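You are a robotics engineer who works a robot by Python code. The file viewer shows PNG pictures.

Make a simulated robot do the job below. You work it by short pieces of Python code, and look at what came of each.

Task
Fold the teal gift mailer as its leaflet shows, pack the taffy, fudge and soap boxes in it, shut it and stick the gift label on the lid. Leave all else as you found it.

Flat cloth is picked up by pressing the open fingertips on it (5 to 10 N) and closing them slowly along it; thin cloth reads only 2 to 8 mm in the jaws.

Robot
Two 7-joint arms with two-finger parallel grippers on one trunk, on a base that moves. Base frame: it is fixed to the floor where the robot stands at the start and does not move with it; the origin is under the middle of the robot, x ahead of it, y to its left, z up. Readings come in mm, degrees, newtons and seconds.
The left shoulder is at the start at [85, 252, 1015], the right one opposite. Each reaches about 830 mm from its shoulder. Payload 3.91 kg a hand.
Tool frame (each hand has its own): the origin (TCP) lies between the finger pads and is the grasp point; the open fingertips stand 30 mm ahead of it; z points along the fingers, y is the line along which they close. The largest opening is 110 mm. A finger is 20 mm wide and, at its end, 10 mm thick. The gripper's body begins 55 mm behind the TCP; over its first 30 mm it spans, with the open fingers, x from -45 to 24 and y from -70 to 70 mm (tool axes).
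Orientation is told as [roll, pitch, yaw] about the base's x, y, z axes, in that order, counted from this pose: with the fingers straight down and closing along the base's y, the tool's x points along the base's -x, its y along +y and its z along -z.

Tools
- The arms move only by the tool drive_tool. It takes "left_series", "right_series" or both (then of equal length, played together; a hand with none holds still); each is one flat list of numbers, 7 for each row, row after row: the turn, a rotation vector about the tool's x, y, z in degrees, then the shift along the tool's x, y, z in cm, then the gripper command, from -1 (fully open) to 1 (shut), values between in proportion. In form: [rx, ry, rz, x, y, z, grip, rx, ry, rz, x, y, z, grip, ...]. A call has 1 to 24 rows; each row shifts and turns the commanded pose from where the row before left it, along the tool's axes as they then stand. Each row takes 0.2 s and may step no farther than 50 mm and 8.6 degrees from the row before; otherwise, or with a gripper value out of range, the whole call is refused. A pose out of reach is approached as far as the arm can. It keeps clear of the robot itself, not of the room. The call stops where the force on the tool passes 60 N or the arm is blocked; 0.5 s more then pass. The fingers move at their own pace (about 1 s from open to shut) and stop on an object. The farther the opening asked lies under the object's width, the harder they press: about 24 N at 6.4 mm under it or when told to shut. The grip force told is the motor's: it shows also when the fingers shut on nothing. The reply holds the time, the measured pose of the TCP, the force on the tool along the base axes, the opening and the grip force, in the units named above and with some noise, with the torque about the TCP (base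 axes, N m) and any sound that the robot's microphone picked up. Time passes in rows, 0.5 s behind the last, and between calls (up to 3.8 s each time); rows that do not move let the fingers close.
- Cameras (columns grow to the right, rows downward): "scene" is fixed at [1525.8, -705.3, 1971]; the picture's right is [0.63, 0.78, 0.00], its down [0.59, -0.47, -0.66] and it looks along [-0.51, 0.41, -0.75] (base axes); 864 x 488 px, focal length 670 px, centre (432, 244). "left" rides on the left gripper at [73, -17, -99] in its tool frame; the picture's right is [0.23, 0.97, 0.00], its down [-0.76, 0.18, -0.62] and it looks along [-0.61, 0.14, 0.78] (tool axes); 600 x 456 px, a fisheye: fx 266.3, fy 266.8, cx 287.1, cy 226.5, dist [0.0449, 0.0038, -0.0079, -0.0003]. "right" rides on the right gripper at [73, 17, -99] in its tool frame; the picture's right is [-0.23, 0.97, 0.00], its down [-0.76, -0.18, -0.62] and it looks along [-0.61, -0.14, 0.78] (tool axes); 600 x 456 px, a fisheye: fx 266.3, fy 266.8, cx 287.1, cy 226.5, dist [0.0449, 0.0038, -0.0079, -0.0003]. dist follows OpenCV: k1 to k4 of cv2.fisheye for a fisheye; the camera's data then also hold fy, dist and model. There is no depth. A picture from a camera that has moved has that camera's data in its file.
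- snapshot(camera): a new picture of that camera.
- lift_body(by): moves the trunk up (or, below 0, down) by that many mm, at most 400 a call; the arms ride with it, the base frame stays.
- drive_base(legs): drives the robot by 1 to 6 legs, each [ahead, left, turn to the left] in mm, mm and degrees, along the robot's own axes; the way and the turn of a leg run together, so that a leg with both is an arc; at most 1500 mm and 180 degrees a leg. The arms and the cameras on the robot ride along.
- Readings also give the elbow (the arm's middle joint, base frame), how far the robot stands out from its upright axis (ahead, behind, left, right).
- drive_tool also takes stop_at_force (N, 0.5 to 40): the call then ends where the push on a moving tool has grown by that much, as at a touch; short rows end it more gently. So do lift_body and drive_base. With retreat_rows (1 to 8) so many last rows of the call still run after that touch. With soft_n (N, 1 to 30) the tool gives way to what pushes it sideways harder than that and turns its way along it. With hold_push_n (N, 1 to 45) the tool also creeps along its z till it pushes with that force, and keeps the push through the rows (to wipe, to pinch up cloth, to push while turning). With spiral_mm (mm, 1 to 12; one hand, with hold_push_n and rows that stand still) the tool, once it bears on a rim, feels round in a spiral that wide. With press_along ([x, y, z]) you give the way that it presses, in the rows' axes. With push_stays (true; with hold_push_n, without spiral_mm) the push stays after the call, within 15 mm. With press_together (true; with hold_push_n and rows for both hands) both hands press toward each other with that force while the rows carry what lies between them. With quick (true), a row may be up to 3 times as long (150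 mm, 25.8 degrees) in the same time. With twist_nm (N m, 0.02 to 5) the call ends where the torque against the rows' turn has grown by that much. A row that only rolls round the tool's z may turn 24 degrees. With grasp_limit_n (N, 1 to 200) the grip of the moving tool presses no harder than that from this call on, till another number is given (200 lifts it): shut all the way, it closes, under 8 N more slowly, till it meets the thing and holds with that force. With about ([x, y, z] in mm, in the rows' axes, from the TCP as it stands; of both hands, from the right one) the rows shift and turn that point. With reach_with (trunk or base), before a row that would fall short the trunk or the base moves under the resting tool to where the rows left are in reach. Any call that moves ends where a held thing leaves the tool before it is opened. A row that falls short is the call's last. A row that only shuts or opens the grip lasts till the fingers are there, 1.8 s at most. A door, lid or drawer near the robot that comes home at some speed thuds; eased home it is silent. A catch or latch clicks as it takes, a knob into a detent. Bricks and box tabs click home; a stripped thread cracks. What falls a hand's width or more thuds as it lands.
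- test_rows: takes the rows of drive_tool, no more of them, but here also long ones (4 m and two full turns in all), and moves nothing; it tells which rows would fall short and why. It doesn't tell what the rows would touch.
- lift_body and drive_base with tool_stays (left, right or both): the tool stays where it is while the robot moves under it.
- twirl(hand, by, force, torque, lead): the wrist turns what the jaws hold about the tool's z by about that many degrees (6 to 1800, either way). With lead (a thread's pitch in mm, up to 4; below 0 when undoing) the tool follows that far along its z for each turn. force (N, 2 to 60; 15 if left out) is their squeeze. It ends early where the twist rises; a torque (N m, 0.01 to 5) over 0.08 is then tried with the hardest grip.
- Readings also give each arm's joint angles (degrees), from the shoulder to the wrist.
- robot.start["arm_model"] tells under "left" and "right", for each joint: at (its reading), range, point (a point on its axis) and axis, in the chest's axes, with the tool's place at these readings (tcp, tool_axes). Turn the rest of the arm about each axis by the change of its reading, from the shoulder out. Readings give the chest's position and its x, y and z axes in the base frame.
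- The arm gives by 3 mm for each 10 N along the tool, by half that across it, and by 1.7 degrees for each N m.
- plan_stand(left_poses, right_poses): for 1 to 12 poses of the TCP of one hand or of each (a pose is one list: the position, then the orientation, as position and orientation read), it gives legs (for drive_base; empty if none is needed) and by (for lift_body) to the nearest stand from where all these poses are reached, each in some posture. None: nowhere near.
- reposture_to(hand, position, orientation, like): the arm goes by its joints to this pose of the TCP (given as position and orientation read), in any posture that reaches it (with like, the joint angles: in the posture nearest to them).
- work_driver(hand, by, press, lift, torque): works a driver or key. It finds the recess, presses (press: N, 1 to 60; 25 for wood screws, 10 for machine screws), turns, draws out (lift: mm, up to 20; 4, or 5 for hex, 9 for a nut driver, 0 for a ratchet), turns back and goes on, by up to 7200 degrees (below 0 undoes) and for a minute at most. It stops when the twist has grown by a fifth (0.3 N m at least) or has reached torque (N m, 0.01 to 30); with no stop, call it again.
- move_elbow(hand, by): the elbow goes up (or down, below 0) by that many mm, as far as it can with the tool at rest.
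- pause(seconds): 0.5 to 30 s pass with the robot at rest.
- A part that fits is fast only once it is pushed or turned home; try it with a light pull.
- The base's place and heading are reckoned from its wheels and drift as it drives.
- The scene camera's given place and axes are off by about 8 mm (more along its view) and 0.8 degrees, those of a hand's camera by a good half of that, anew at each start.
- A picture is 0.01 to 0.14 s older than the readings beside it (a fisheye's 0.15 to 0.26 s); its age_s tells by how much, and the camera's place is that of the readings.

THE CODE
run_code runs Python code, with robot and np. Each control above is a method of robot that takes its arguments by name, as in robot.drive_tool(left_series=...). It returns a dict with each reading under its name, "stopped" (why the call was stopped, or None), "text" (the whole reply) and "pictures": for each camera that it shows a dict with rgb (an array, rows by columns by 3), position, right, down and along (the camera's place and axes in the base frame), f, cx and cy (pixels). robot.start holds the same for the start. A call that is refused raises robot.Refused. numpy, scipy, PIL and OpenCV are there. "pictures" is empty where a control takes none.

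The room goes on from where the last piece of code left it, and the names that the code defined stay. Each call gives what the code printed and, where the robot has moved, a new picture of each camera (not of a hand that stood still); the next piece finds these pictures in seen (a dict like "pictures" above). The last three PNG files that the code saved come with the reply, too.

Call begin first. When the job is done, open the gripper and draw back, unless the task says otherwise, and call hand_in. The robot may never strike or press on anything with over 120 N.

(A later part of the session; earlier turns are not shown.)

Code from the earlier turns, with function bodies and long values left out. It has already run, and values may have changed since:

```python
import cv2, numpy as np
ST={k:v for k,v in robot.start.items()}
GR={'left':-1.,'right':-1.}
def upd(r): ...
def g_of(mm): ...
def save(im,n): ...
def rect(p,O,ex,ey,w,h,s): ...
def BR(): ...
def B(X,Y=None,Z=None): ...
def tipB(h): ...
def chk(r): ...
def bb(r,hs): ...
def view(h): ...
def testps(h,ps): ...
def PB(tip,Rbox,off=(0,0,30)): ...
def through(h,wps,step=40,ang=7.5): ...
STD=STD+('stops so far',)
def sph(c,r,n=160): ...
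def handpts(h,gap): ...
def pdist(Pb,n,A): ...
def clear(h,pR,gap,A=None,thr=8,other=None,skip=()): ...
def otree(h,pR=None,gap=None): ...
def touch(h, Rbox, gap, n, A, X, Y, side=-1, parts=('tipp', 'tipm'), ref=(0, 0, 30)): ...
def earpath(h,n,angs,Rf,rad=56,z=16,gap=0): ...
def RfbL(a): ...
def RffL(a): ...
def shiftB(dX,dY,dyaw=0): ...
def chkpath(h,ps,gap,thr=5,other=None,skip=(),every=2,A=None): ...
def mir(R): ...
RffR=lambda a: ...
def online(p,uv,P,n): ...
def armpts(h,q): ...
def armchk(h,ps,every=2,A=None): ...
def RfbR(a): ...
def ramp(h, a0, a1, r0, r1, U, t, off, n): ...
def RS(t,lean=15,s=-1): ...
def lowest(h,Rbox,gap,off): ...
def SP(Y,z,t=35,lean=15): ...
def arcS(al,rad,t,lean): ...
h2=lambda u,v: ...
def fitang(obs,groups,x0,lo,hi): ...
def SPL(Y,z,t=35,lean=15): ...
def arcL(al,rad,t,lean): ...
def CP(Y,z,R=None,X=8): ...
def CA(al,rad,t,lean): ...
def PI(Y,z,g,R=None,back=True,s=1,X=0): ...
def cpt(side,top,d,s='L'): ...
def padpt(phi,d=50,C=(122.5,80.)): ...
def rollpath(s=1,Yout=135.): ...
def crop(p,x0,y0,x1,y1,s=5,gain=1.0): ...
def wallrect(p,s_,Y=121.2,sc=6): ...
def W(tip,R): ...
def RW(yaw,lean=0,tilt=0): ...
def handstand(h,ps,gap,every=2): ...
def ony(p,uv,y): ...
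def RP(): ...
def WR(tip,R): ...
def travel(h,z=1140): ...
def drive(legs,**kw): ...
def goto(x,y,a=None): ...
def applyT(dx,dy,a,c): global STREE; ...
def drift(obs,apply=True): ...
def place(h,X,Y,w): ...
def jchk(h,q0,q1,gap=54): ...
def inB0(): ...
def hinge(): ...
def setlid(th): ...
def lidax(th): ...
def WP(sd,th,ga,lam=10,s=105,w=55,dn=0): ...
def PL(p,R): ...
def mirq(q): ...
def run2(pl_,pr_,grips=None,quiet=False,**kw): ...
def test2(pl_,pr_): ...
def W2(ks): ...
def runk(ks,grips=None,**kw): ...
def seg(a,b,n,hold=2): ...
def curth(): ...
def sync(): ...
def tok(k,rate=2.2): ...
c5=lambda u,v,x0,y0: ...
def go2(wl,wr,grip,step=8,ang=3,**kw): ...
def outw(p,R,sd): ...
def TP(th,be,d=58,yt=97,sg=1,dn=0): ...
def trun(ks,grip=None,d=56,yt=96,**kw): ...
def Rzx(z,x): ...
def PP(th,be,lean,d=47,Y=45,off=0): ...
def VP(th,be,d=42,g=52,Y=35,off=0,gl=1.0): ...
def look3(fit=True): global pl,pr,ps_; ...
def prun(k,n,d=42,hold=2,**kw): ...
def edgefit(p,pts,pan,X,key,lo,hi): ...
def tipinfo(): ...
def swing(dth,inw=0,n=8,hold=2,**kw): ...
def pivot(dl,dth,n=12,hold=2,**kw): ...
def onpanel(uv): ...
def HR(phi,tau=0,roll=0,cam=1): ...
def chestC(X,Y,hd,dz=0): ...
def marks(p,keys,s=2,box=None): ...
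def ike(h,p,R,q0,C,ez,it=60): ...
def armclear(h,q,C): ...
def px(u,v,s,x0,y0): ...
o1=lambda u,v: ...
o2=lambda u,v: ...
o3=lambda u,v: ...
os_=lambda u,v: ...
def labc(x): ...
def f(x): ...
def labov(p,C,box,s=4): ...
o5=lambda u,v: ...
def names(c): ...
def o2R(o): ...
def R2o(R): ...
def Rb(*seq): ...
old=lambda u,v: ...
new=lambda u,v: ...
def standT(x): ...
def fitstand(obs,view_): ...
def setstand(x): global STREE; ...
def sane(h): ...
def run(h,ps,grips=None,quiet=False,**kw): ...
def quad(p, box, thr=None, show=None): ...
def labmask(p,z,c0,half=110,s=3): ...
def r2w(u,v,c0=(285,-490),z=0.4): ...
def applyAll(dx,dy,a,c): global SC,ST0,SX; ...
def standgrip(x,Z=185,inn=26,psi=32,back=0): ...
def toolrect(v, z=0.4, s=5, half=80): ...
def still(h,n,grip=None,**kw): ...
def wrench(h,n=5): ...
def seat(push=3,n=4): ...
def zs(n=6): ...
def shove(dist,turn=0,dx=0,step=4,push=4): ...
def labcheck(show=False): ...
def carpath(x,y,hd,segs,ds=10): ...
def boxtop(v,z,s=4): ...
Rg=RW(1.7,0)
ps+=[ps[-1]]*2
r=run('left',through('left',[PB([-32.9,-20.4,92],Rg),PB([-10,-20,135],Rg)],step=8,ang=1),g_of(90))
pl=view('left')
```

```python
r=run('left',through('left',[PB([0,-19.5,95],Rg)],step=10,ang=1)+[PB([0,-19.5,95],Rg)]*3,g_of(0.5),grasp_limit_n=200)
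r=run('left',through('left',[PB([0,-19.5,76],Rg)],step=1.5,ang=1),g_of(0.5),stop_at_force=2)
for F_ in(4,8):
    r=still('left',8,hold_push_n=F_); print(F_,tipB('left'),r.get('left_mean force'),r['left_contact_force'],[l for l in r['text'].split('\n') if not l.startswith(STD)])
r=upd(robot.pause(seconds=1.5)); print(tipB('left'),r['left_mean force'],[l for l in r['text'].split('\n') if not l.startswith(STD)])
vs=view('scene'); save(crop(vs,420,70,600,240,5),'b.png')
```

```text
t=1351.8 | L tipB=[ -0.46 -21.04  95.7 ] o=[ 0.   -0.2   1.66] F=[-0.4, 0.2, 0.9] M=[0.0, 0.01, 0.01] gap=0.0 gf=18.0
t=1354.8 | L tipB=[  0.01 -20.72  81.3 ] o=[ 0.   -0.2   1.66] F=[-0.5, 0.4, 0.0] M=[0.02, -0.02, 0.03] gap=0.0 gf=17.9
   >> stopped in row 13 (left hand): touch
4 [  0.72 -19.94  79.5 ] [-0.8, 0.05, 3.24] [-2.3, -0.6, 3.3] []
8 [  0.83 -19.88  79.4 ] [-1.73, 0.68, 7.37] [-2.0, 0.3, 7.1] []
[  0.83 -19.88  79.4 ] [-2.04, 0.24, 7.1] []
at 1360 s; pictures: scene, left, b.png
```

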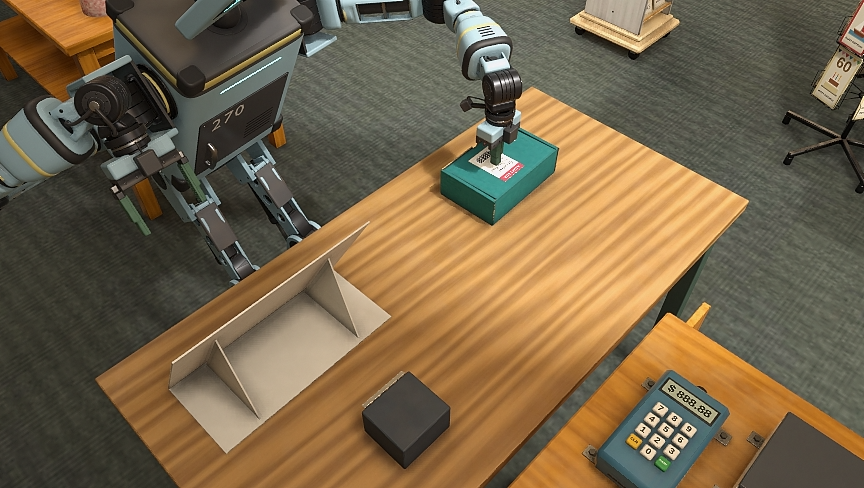

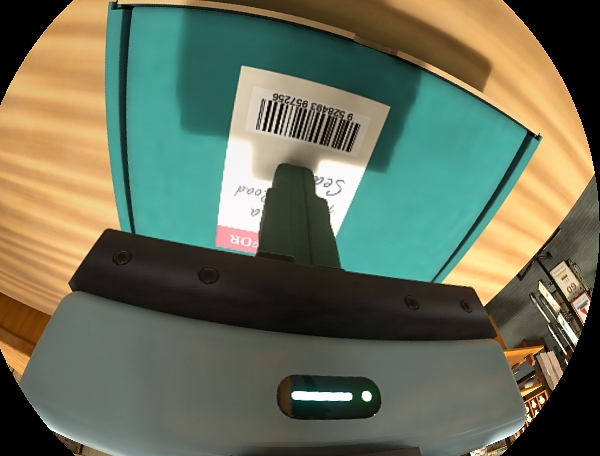

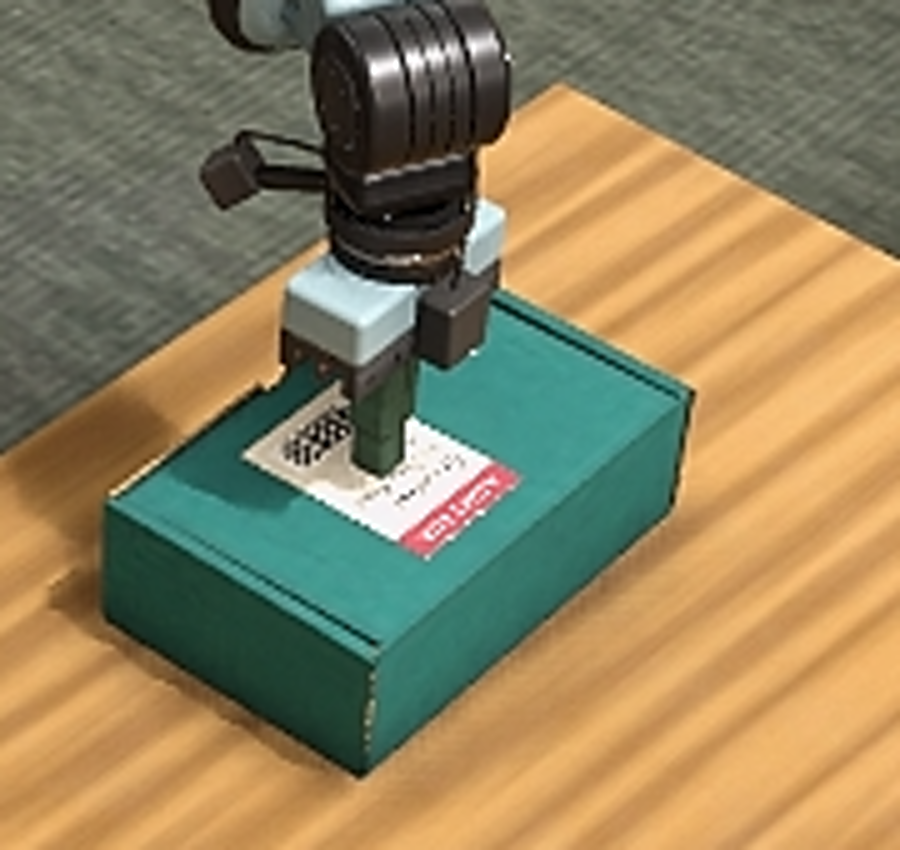

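```python
def dab(X,Y,F_=9):
    t0=tipB('left'); zt=79.4+(X)*0.035
    ps=through('left',[PB([t0[0],t0[1],90],Rg),PB([X,Y,90],Rg),PB([X,Y,zt+3.5],Rg)],step=12,ang=1); ps+=[ps[-1]]
    # lift first with plain rows so that the commanded preload is shed
    r=run('left',ps,g_of(0.5),quiet=True)
    r=still('left',13,hold_push_n=F_); print((X,Y),tipB('left'),r['left_contact_force'],[l for l in r['text'].split('\n') if not l.startswith(STD)]); return r
for X_,Y_ in((44,-19),(44,6),(0,5),(-44,4),(-44,-21),(-44,-46),(0,-45),(44,-44),(0,-20)):
    r=dab(X_,Y_)
    if r['stopped']: break
t0=tipB('left'); r=run('left',through('left',[PB([t0[0],t0[1],92],Rg),PB([-10,-20,135],Rg)],step=8,ang=1),g_of(0.5))
r=still('left',5,g_of(96)); upd(robot.pause(seconds=.7)); pl=view('left'); save(boxtop(pl,80),'a.png')
```

```text
(44, -19) [ 43.9  -19.19  82.3 ] [-1.9, 0.4, 8.5] []
(44, 6) [43.99  6.31 81.9 ] [-1.6, -1.2, 8.9] []
(0, 5) [-0.92  4.37 80.5 ] [-1.7, -0.1, 9.1] []
(-44, 4) [-43.79   5.29  78.6 ] [-2.2, 0.8, 9.3] []
(-44, -21) [-44.97 -21.88  79.2 ] [-1.1, 0.7, 9.9] []
(-44, -46) [-43.24 -44.54  78.3 ] [-2.3, 0.2, 9.2] []
(0, -45) [ -0.25 -46.36  80.2 ] [-2.5, 1.2, 8.2] []
(44, -44) [ 44.52 -43.48  82.6 ] [-2.1, 0.4, 10.2] []
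(0, -20) [ -1.29 -17.44  80.  ] [-1.3, 0.4, 10.0] []
t=1401.0 | L tipB=[-11.3  -22.53 131.7 ] o=[0.   0.1  1.46] F=[-0.6, 0.5, -0.1] M=[0.01, 0.04, 0.03] gap=0.0 gf=17.5
at 1404 s; pictures: scene, left, a.png
```

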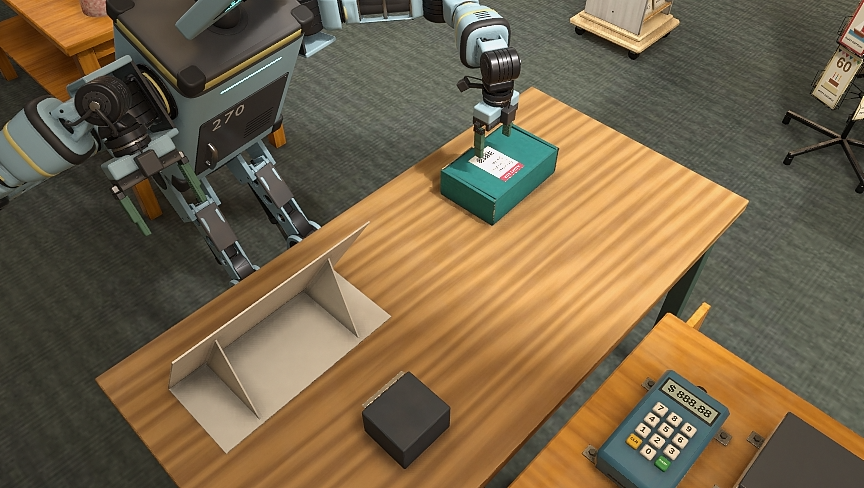

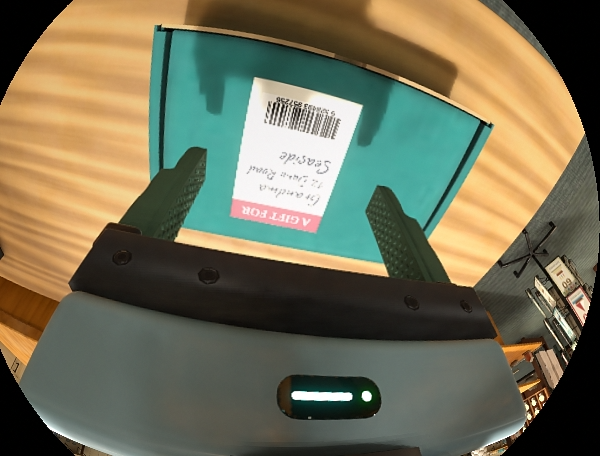

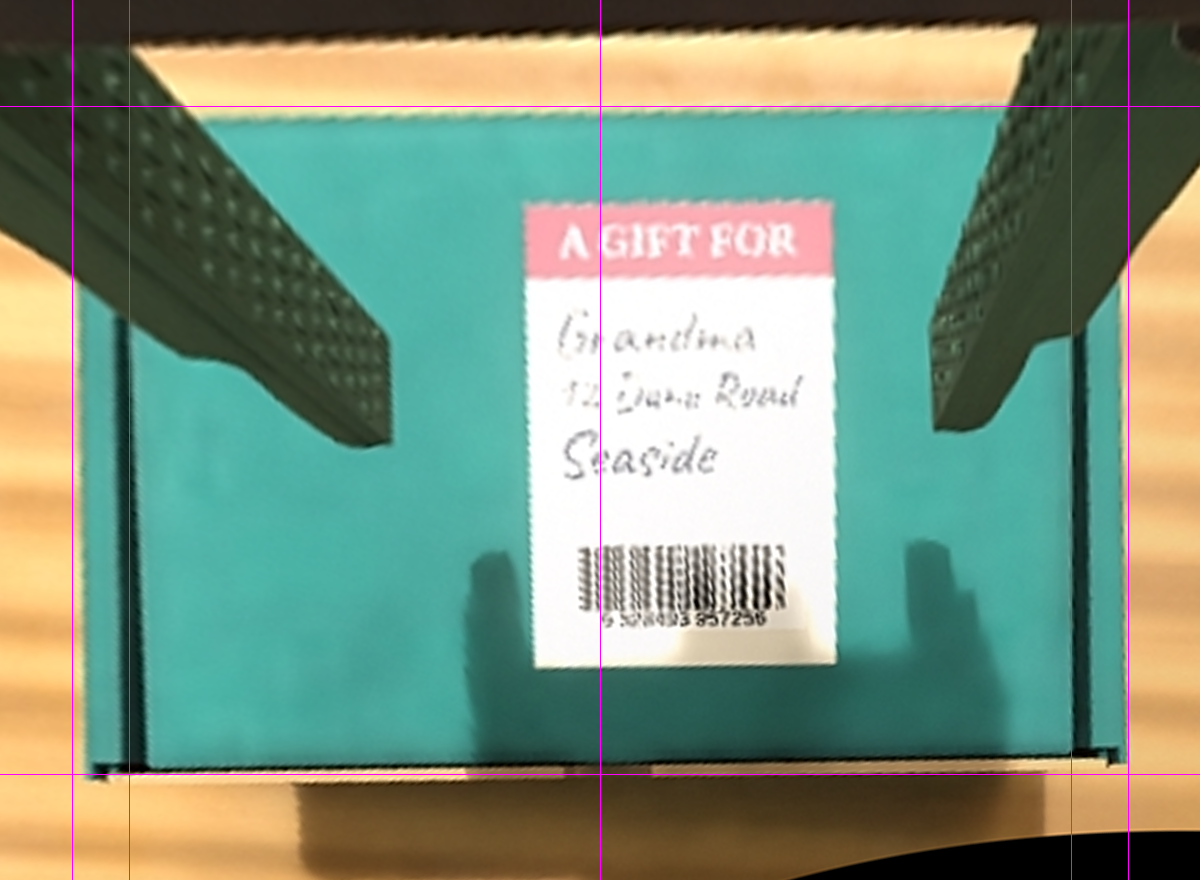

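```python
print(tipB('left'), tipB('right'))
ps=through('left',[PB([-60,-20,220],RW(0,15)),PB([-130,0,300],RW(0,35))])
print(len(ps))
try:
    print(testps('left',ps))
except Exception as e:
    print('err',e)
```

```text
[-11.4  -22.51 131.8 ] [-148.91 -740.78  329.39]
6
every row is in reach
at 1404 s; pictures: scene
```

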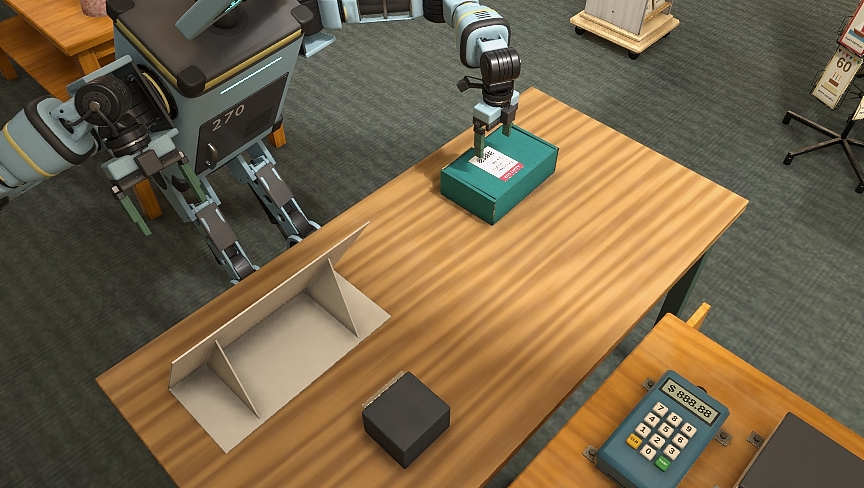

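```python
r=run('left',ps,g_of(100))
print(tipB('left'))
r=robot.pause(seconds=5); upd(r)
from PIL import Image
s=view('scene'); l=view('left')
im=Image.fromarray(s['rgb']).crop((420,100,580,240)).resize((960,840),Image.LANCZOS); im.save('final_scene.png')
Image.fromarray(l['rgb']).resize((1200,912),Image.LANCZOS).save('final_left.png')
```

```text
t=1405.3 | L tipB=[-128.08    1.11  299.83] o=[ -0.1  -35.    -0.04] F=[-0.4, 0.0, -0.2] M=[-0.01, -0.02, -0.02] gap=100.1 gf=0.0
[-128.08    1.11  299.83]
at 1410 s; pictures: scene, left, final_scene.png, final_left.png
```

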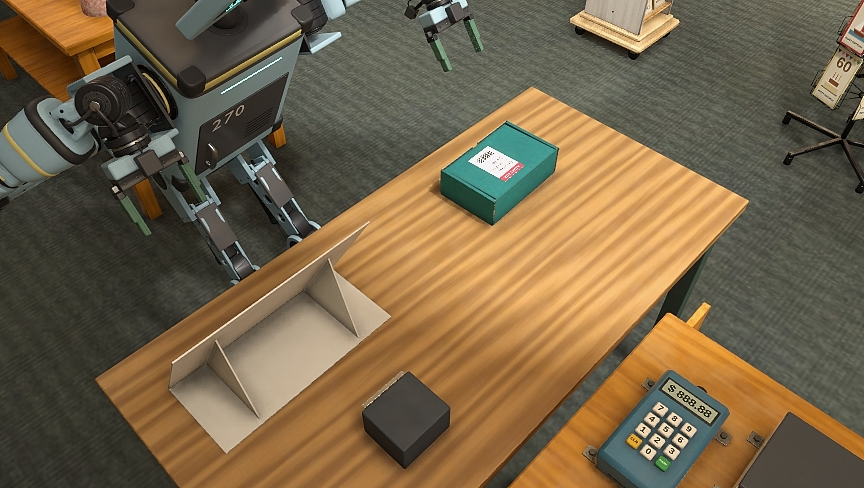

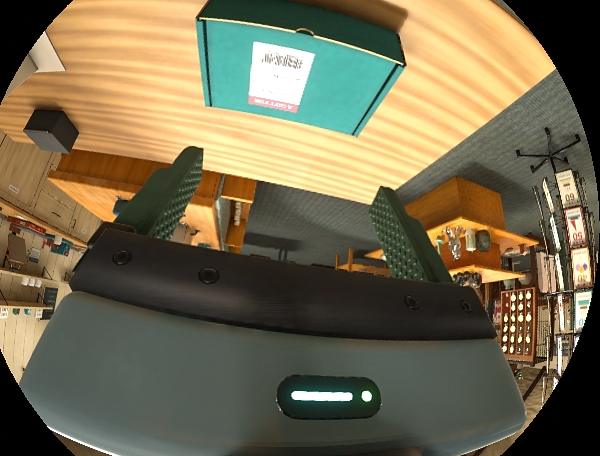

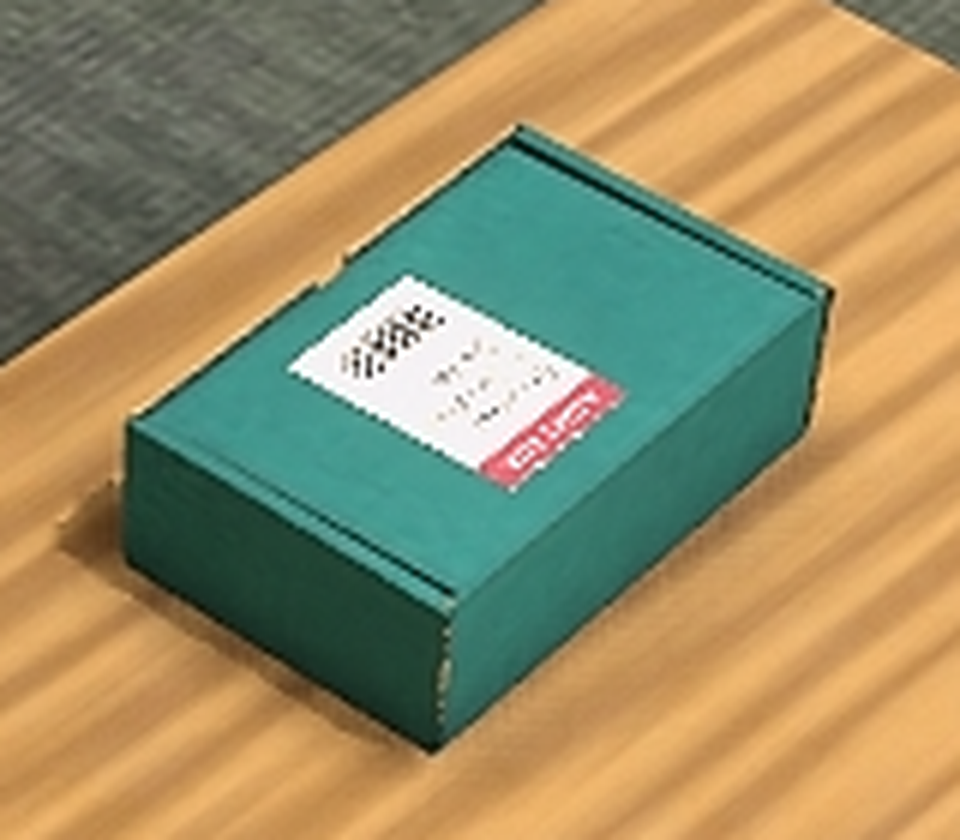

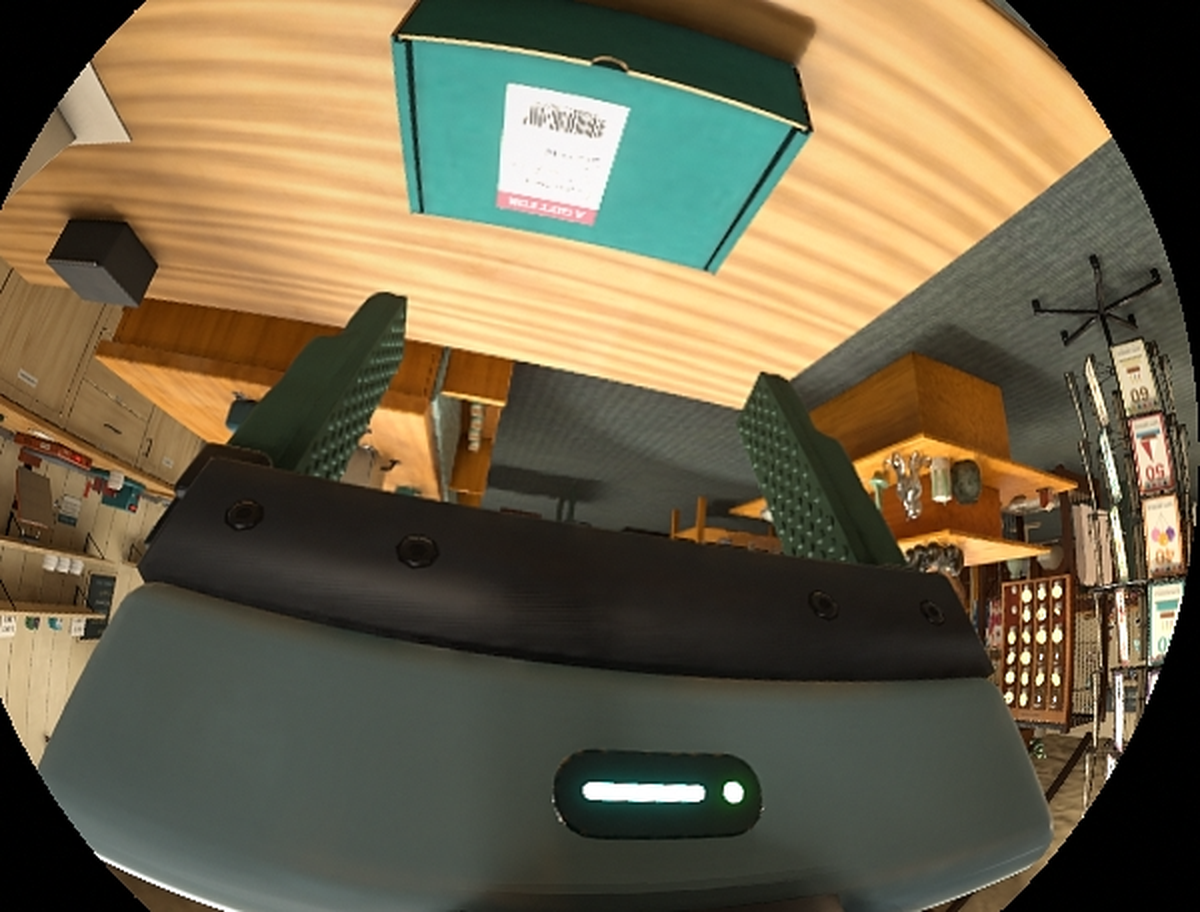

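```python
a=robot.start['pictures']['scene']['rgb']; b=view('scene')['rgb']
bl=((a.astype(float)+b.astype(float))/2).astype(np.uint8)
Image.fromarray(np.vstack([a,b,bl])).save('cmp.png')
```

```text
at 1410 s; pictures: cmp.png
```

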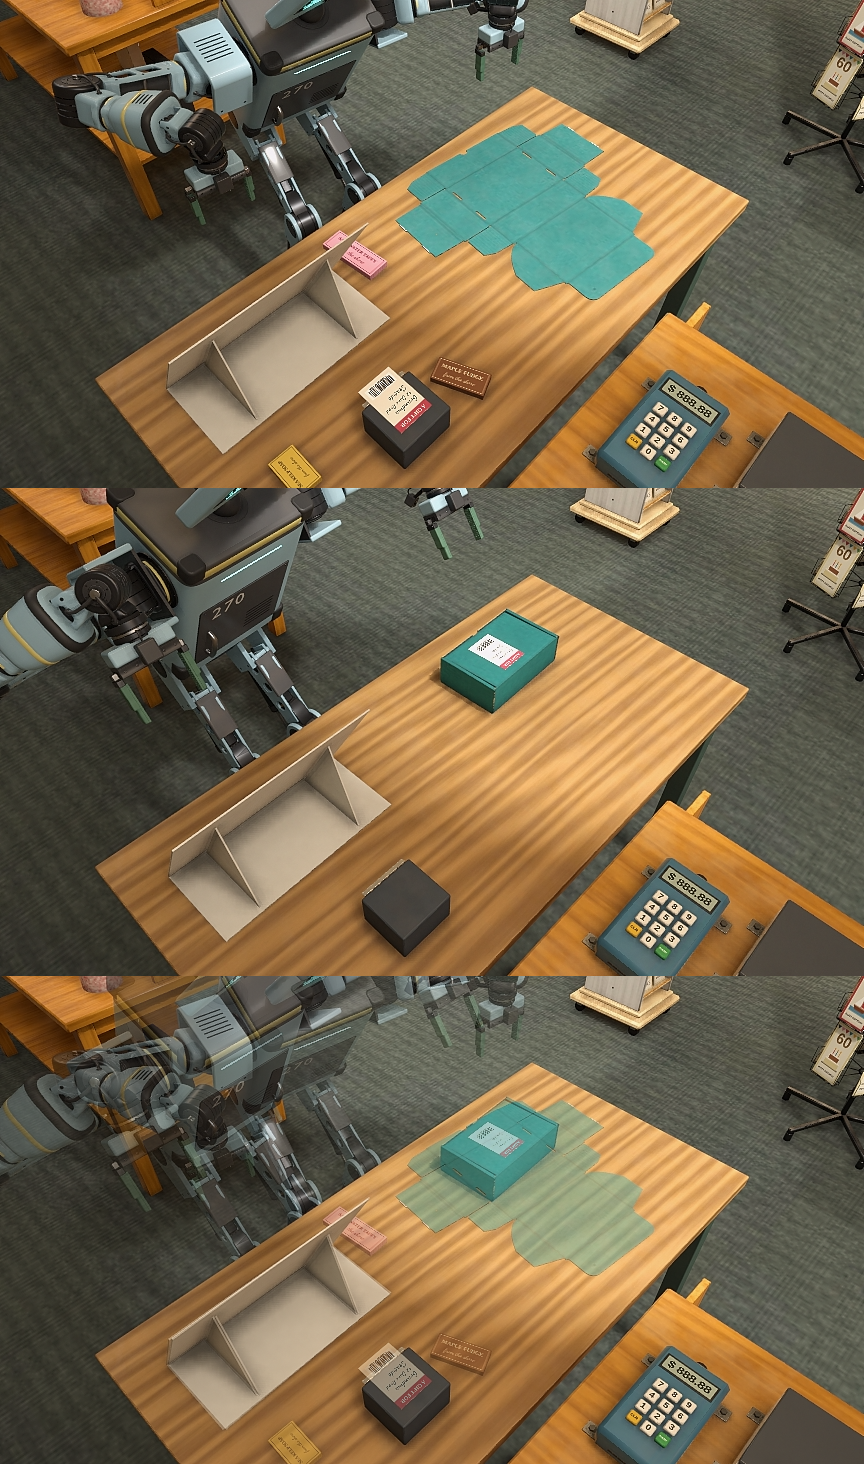

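Request:
hand_in()

```text
Handed in.
```

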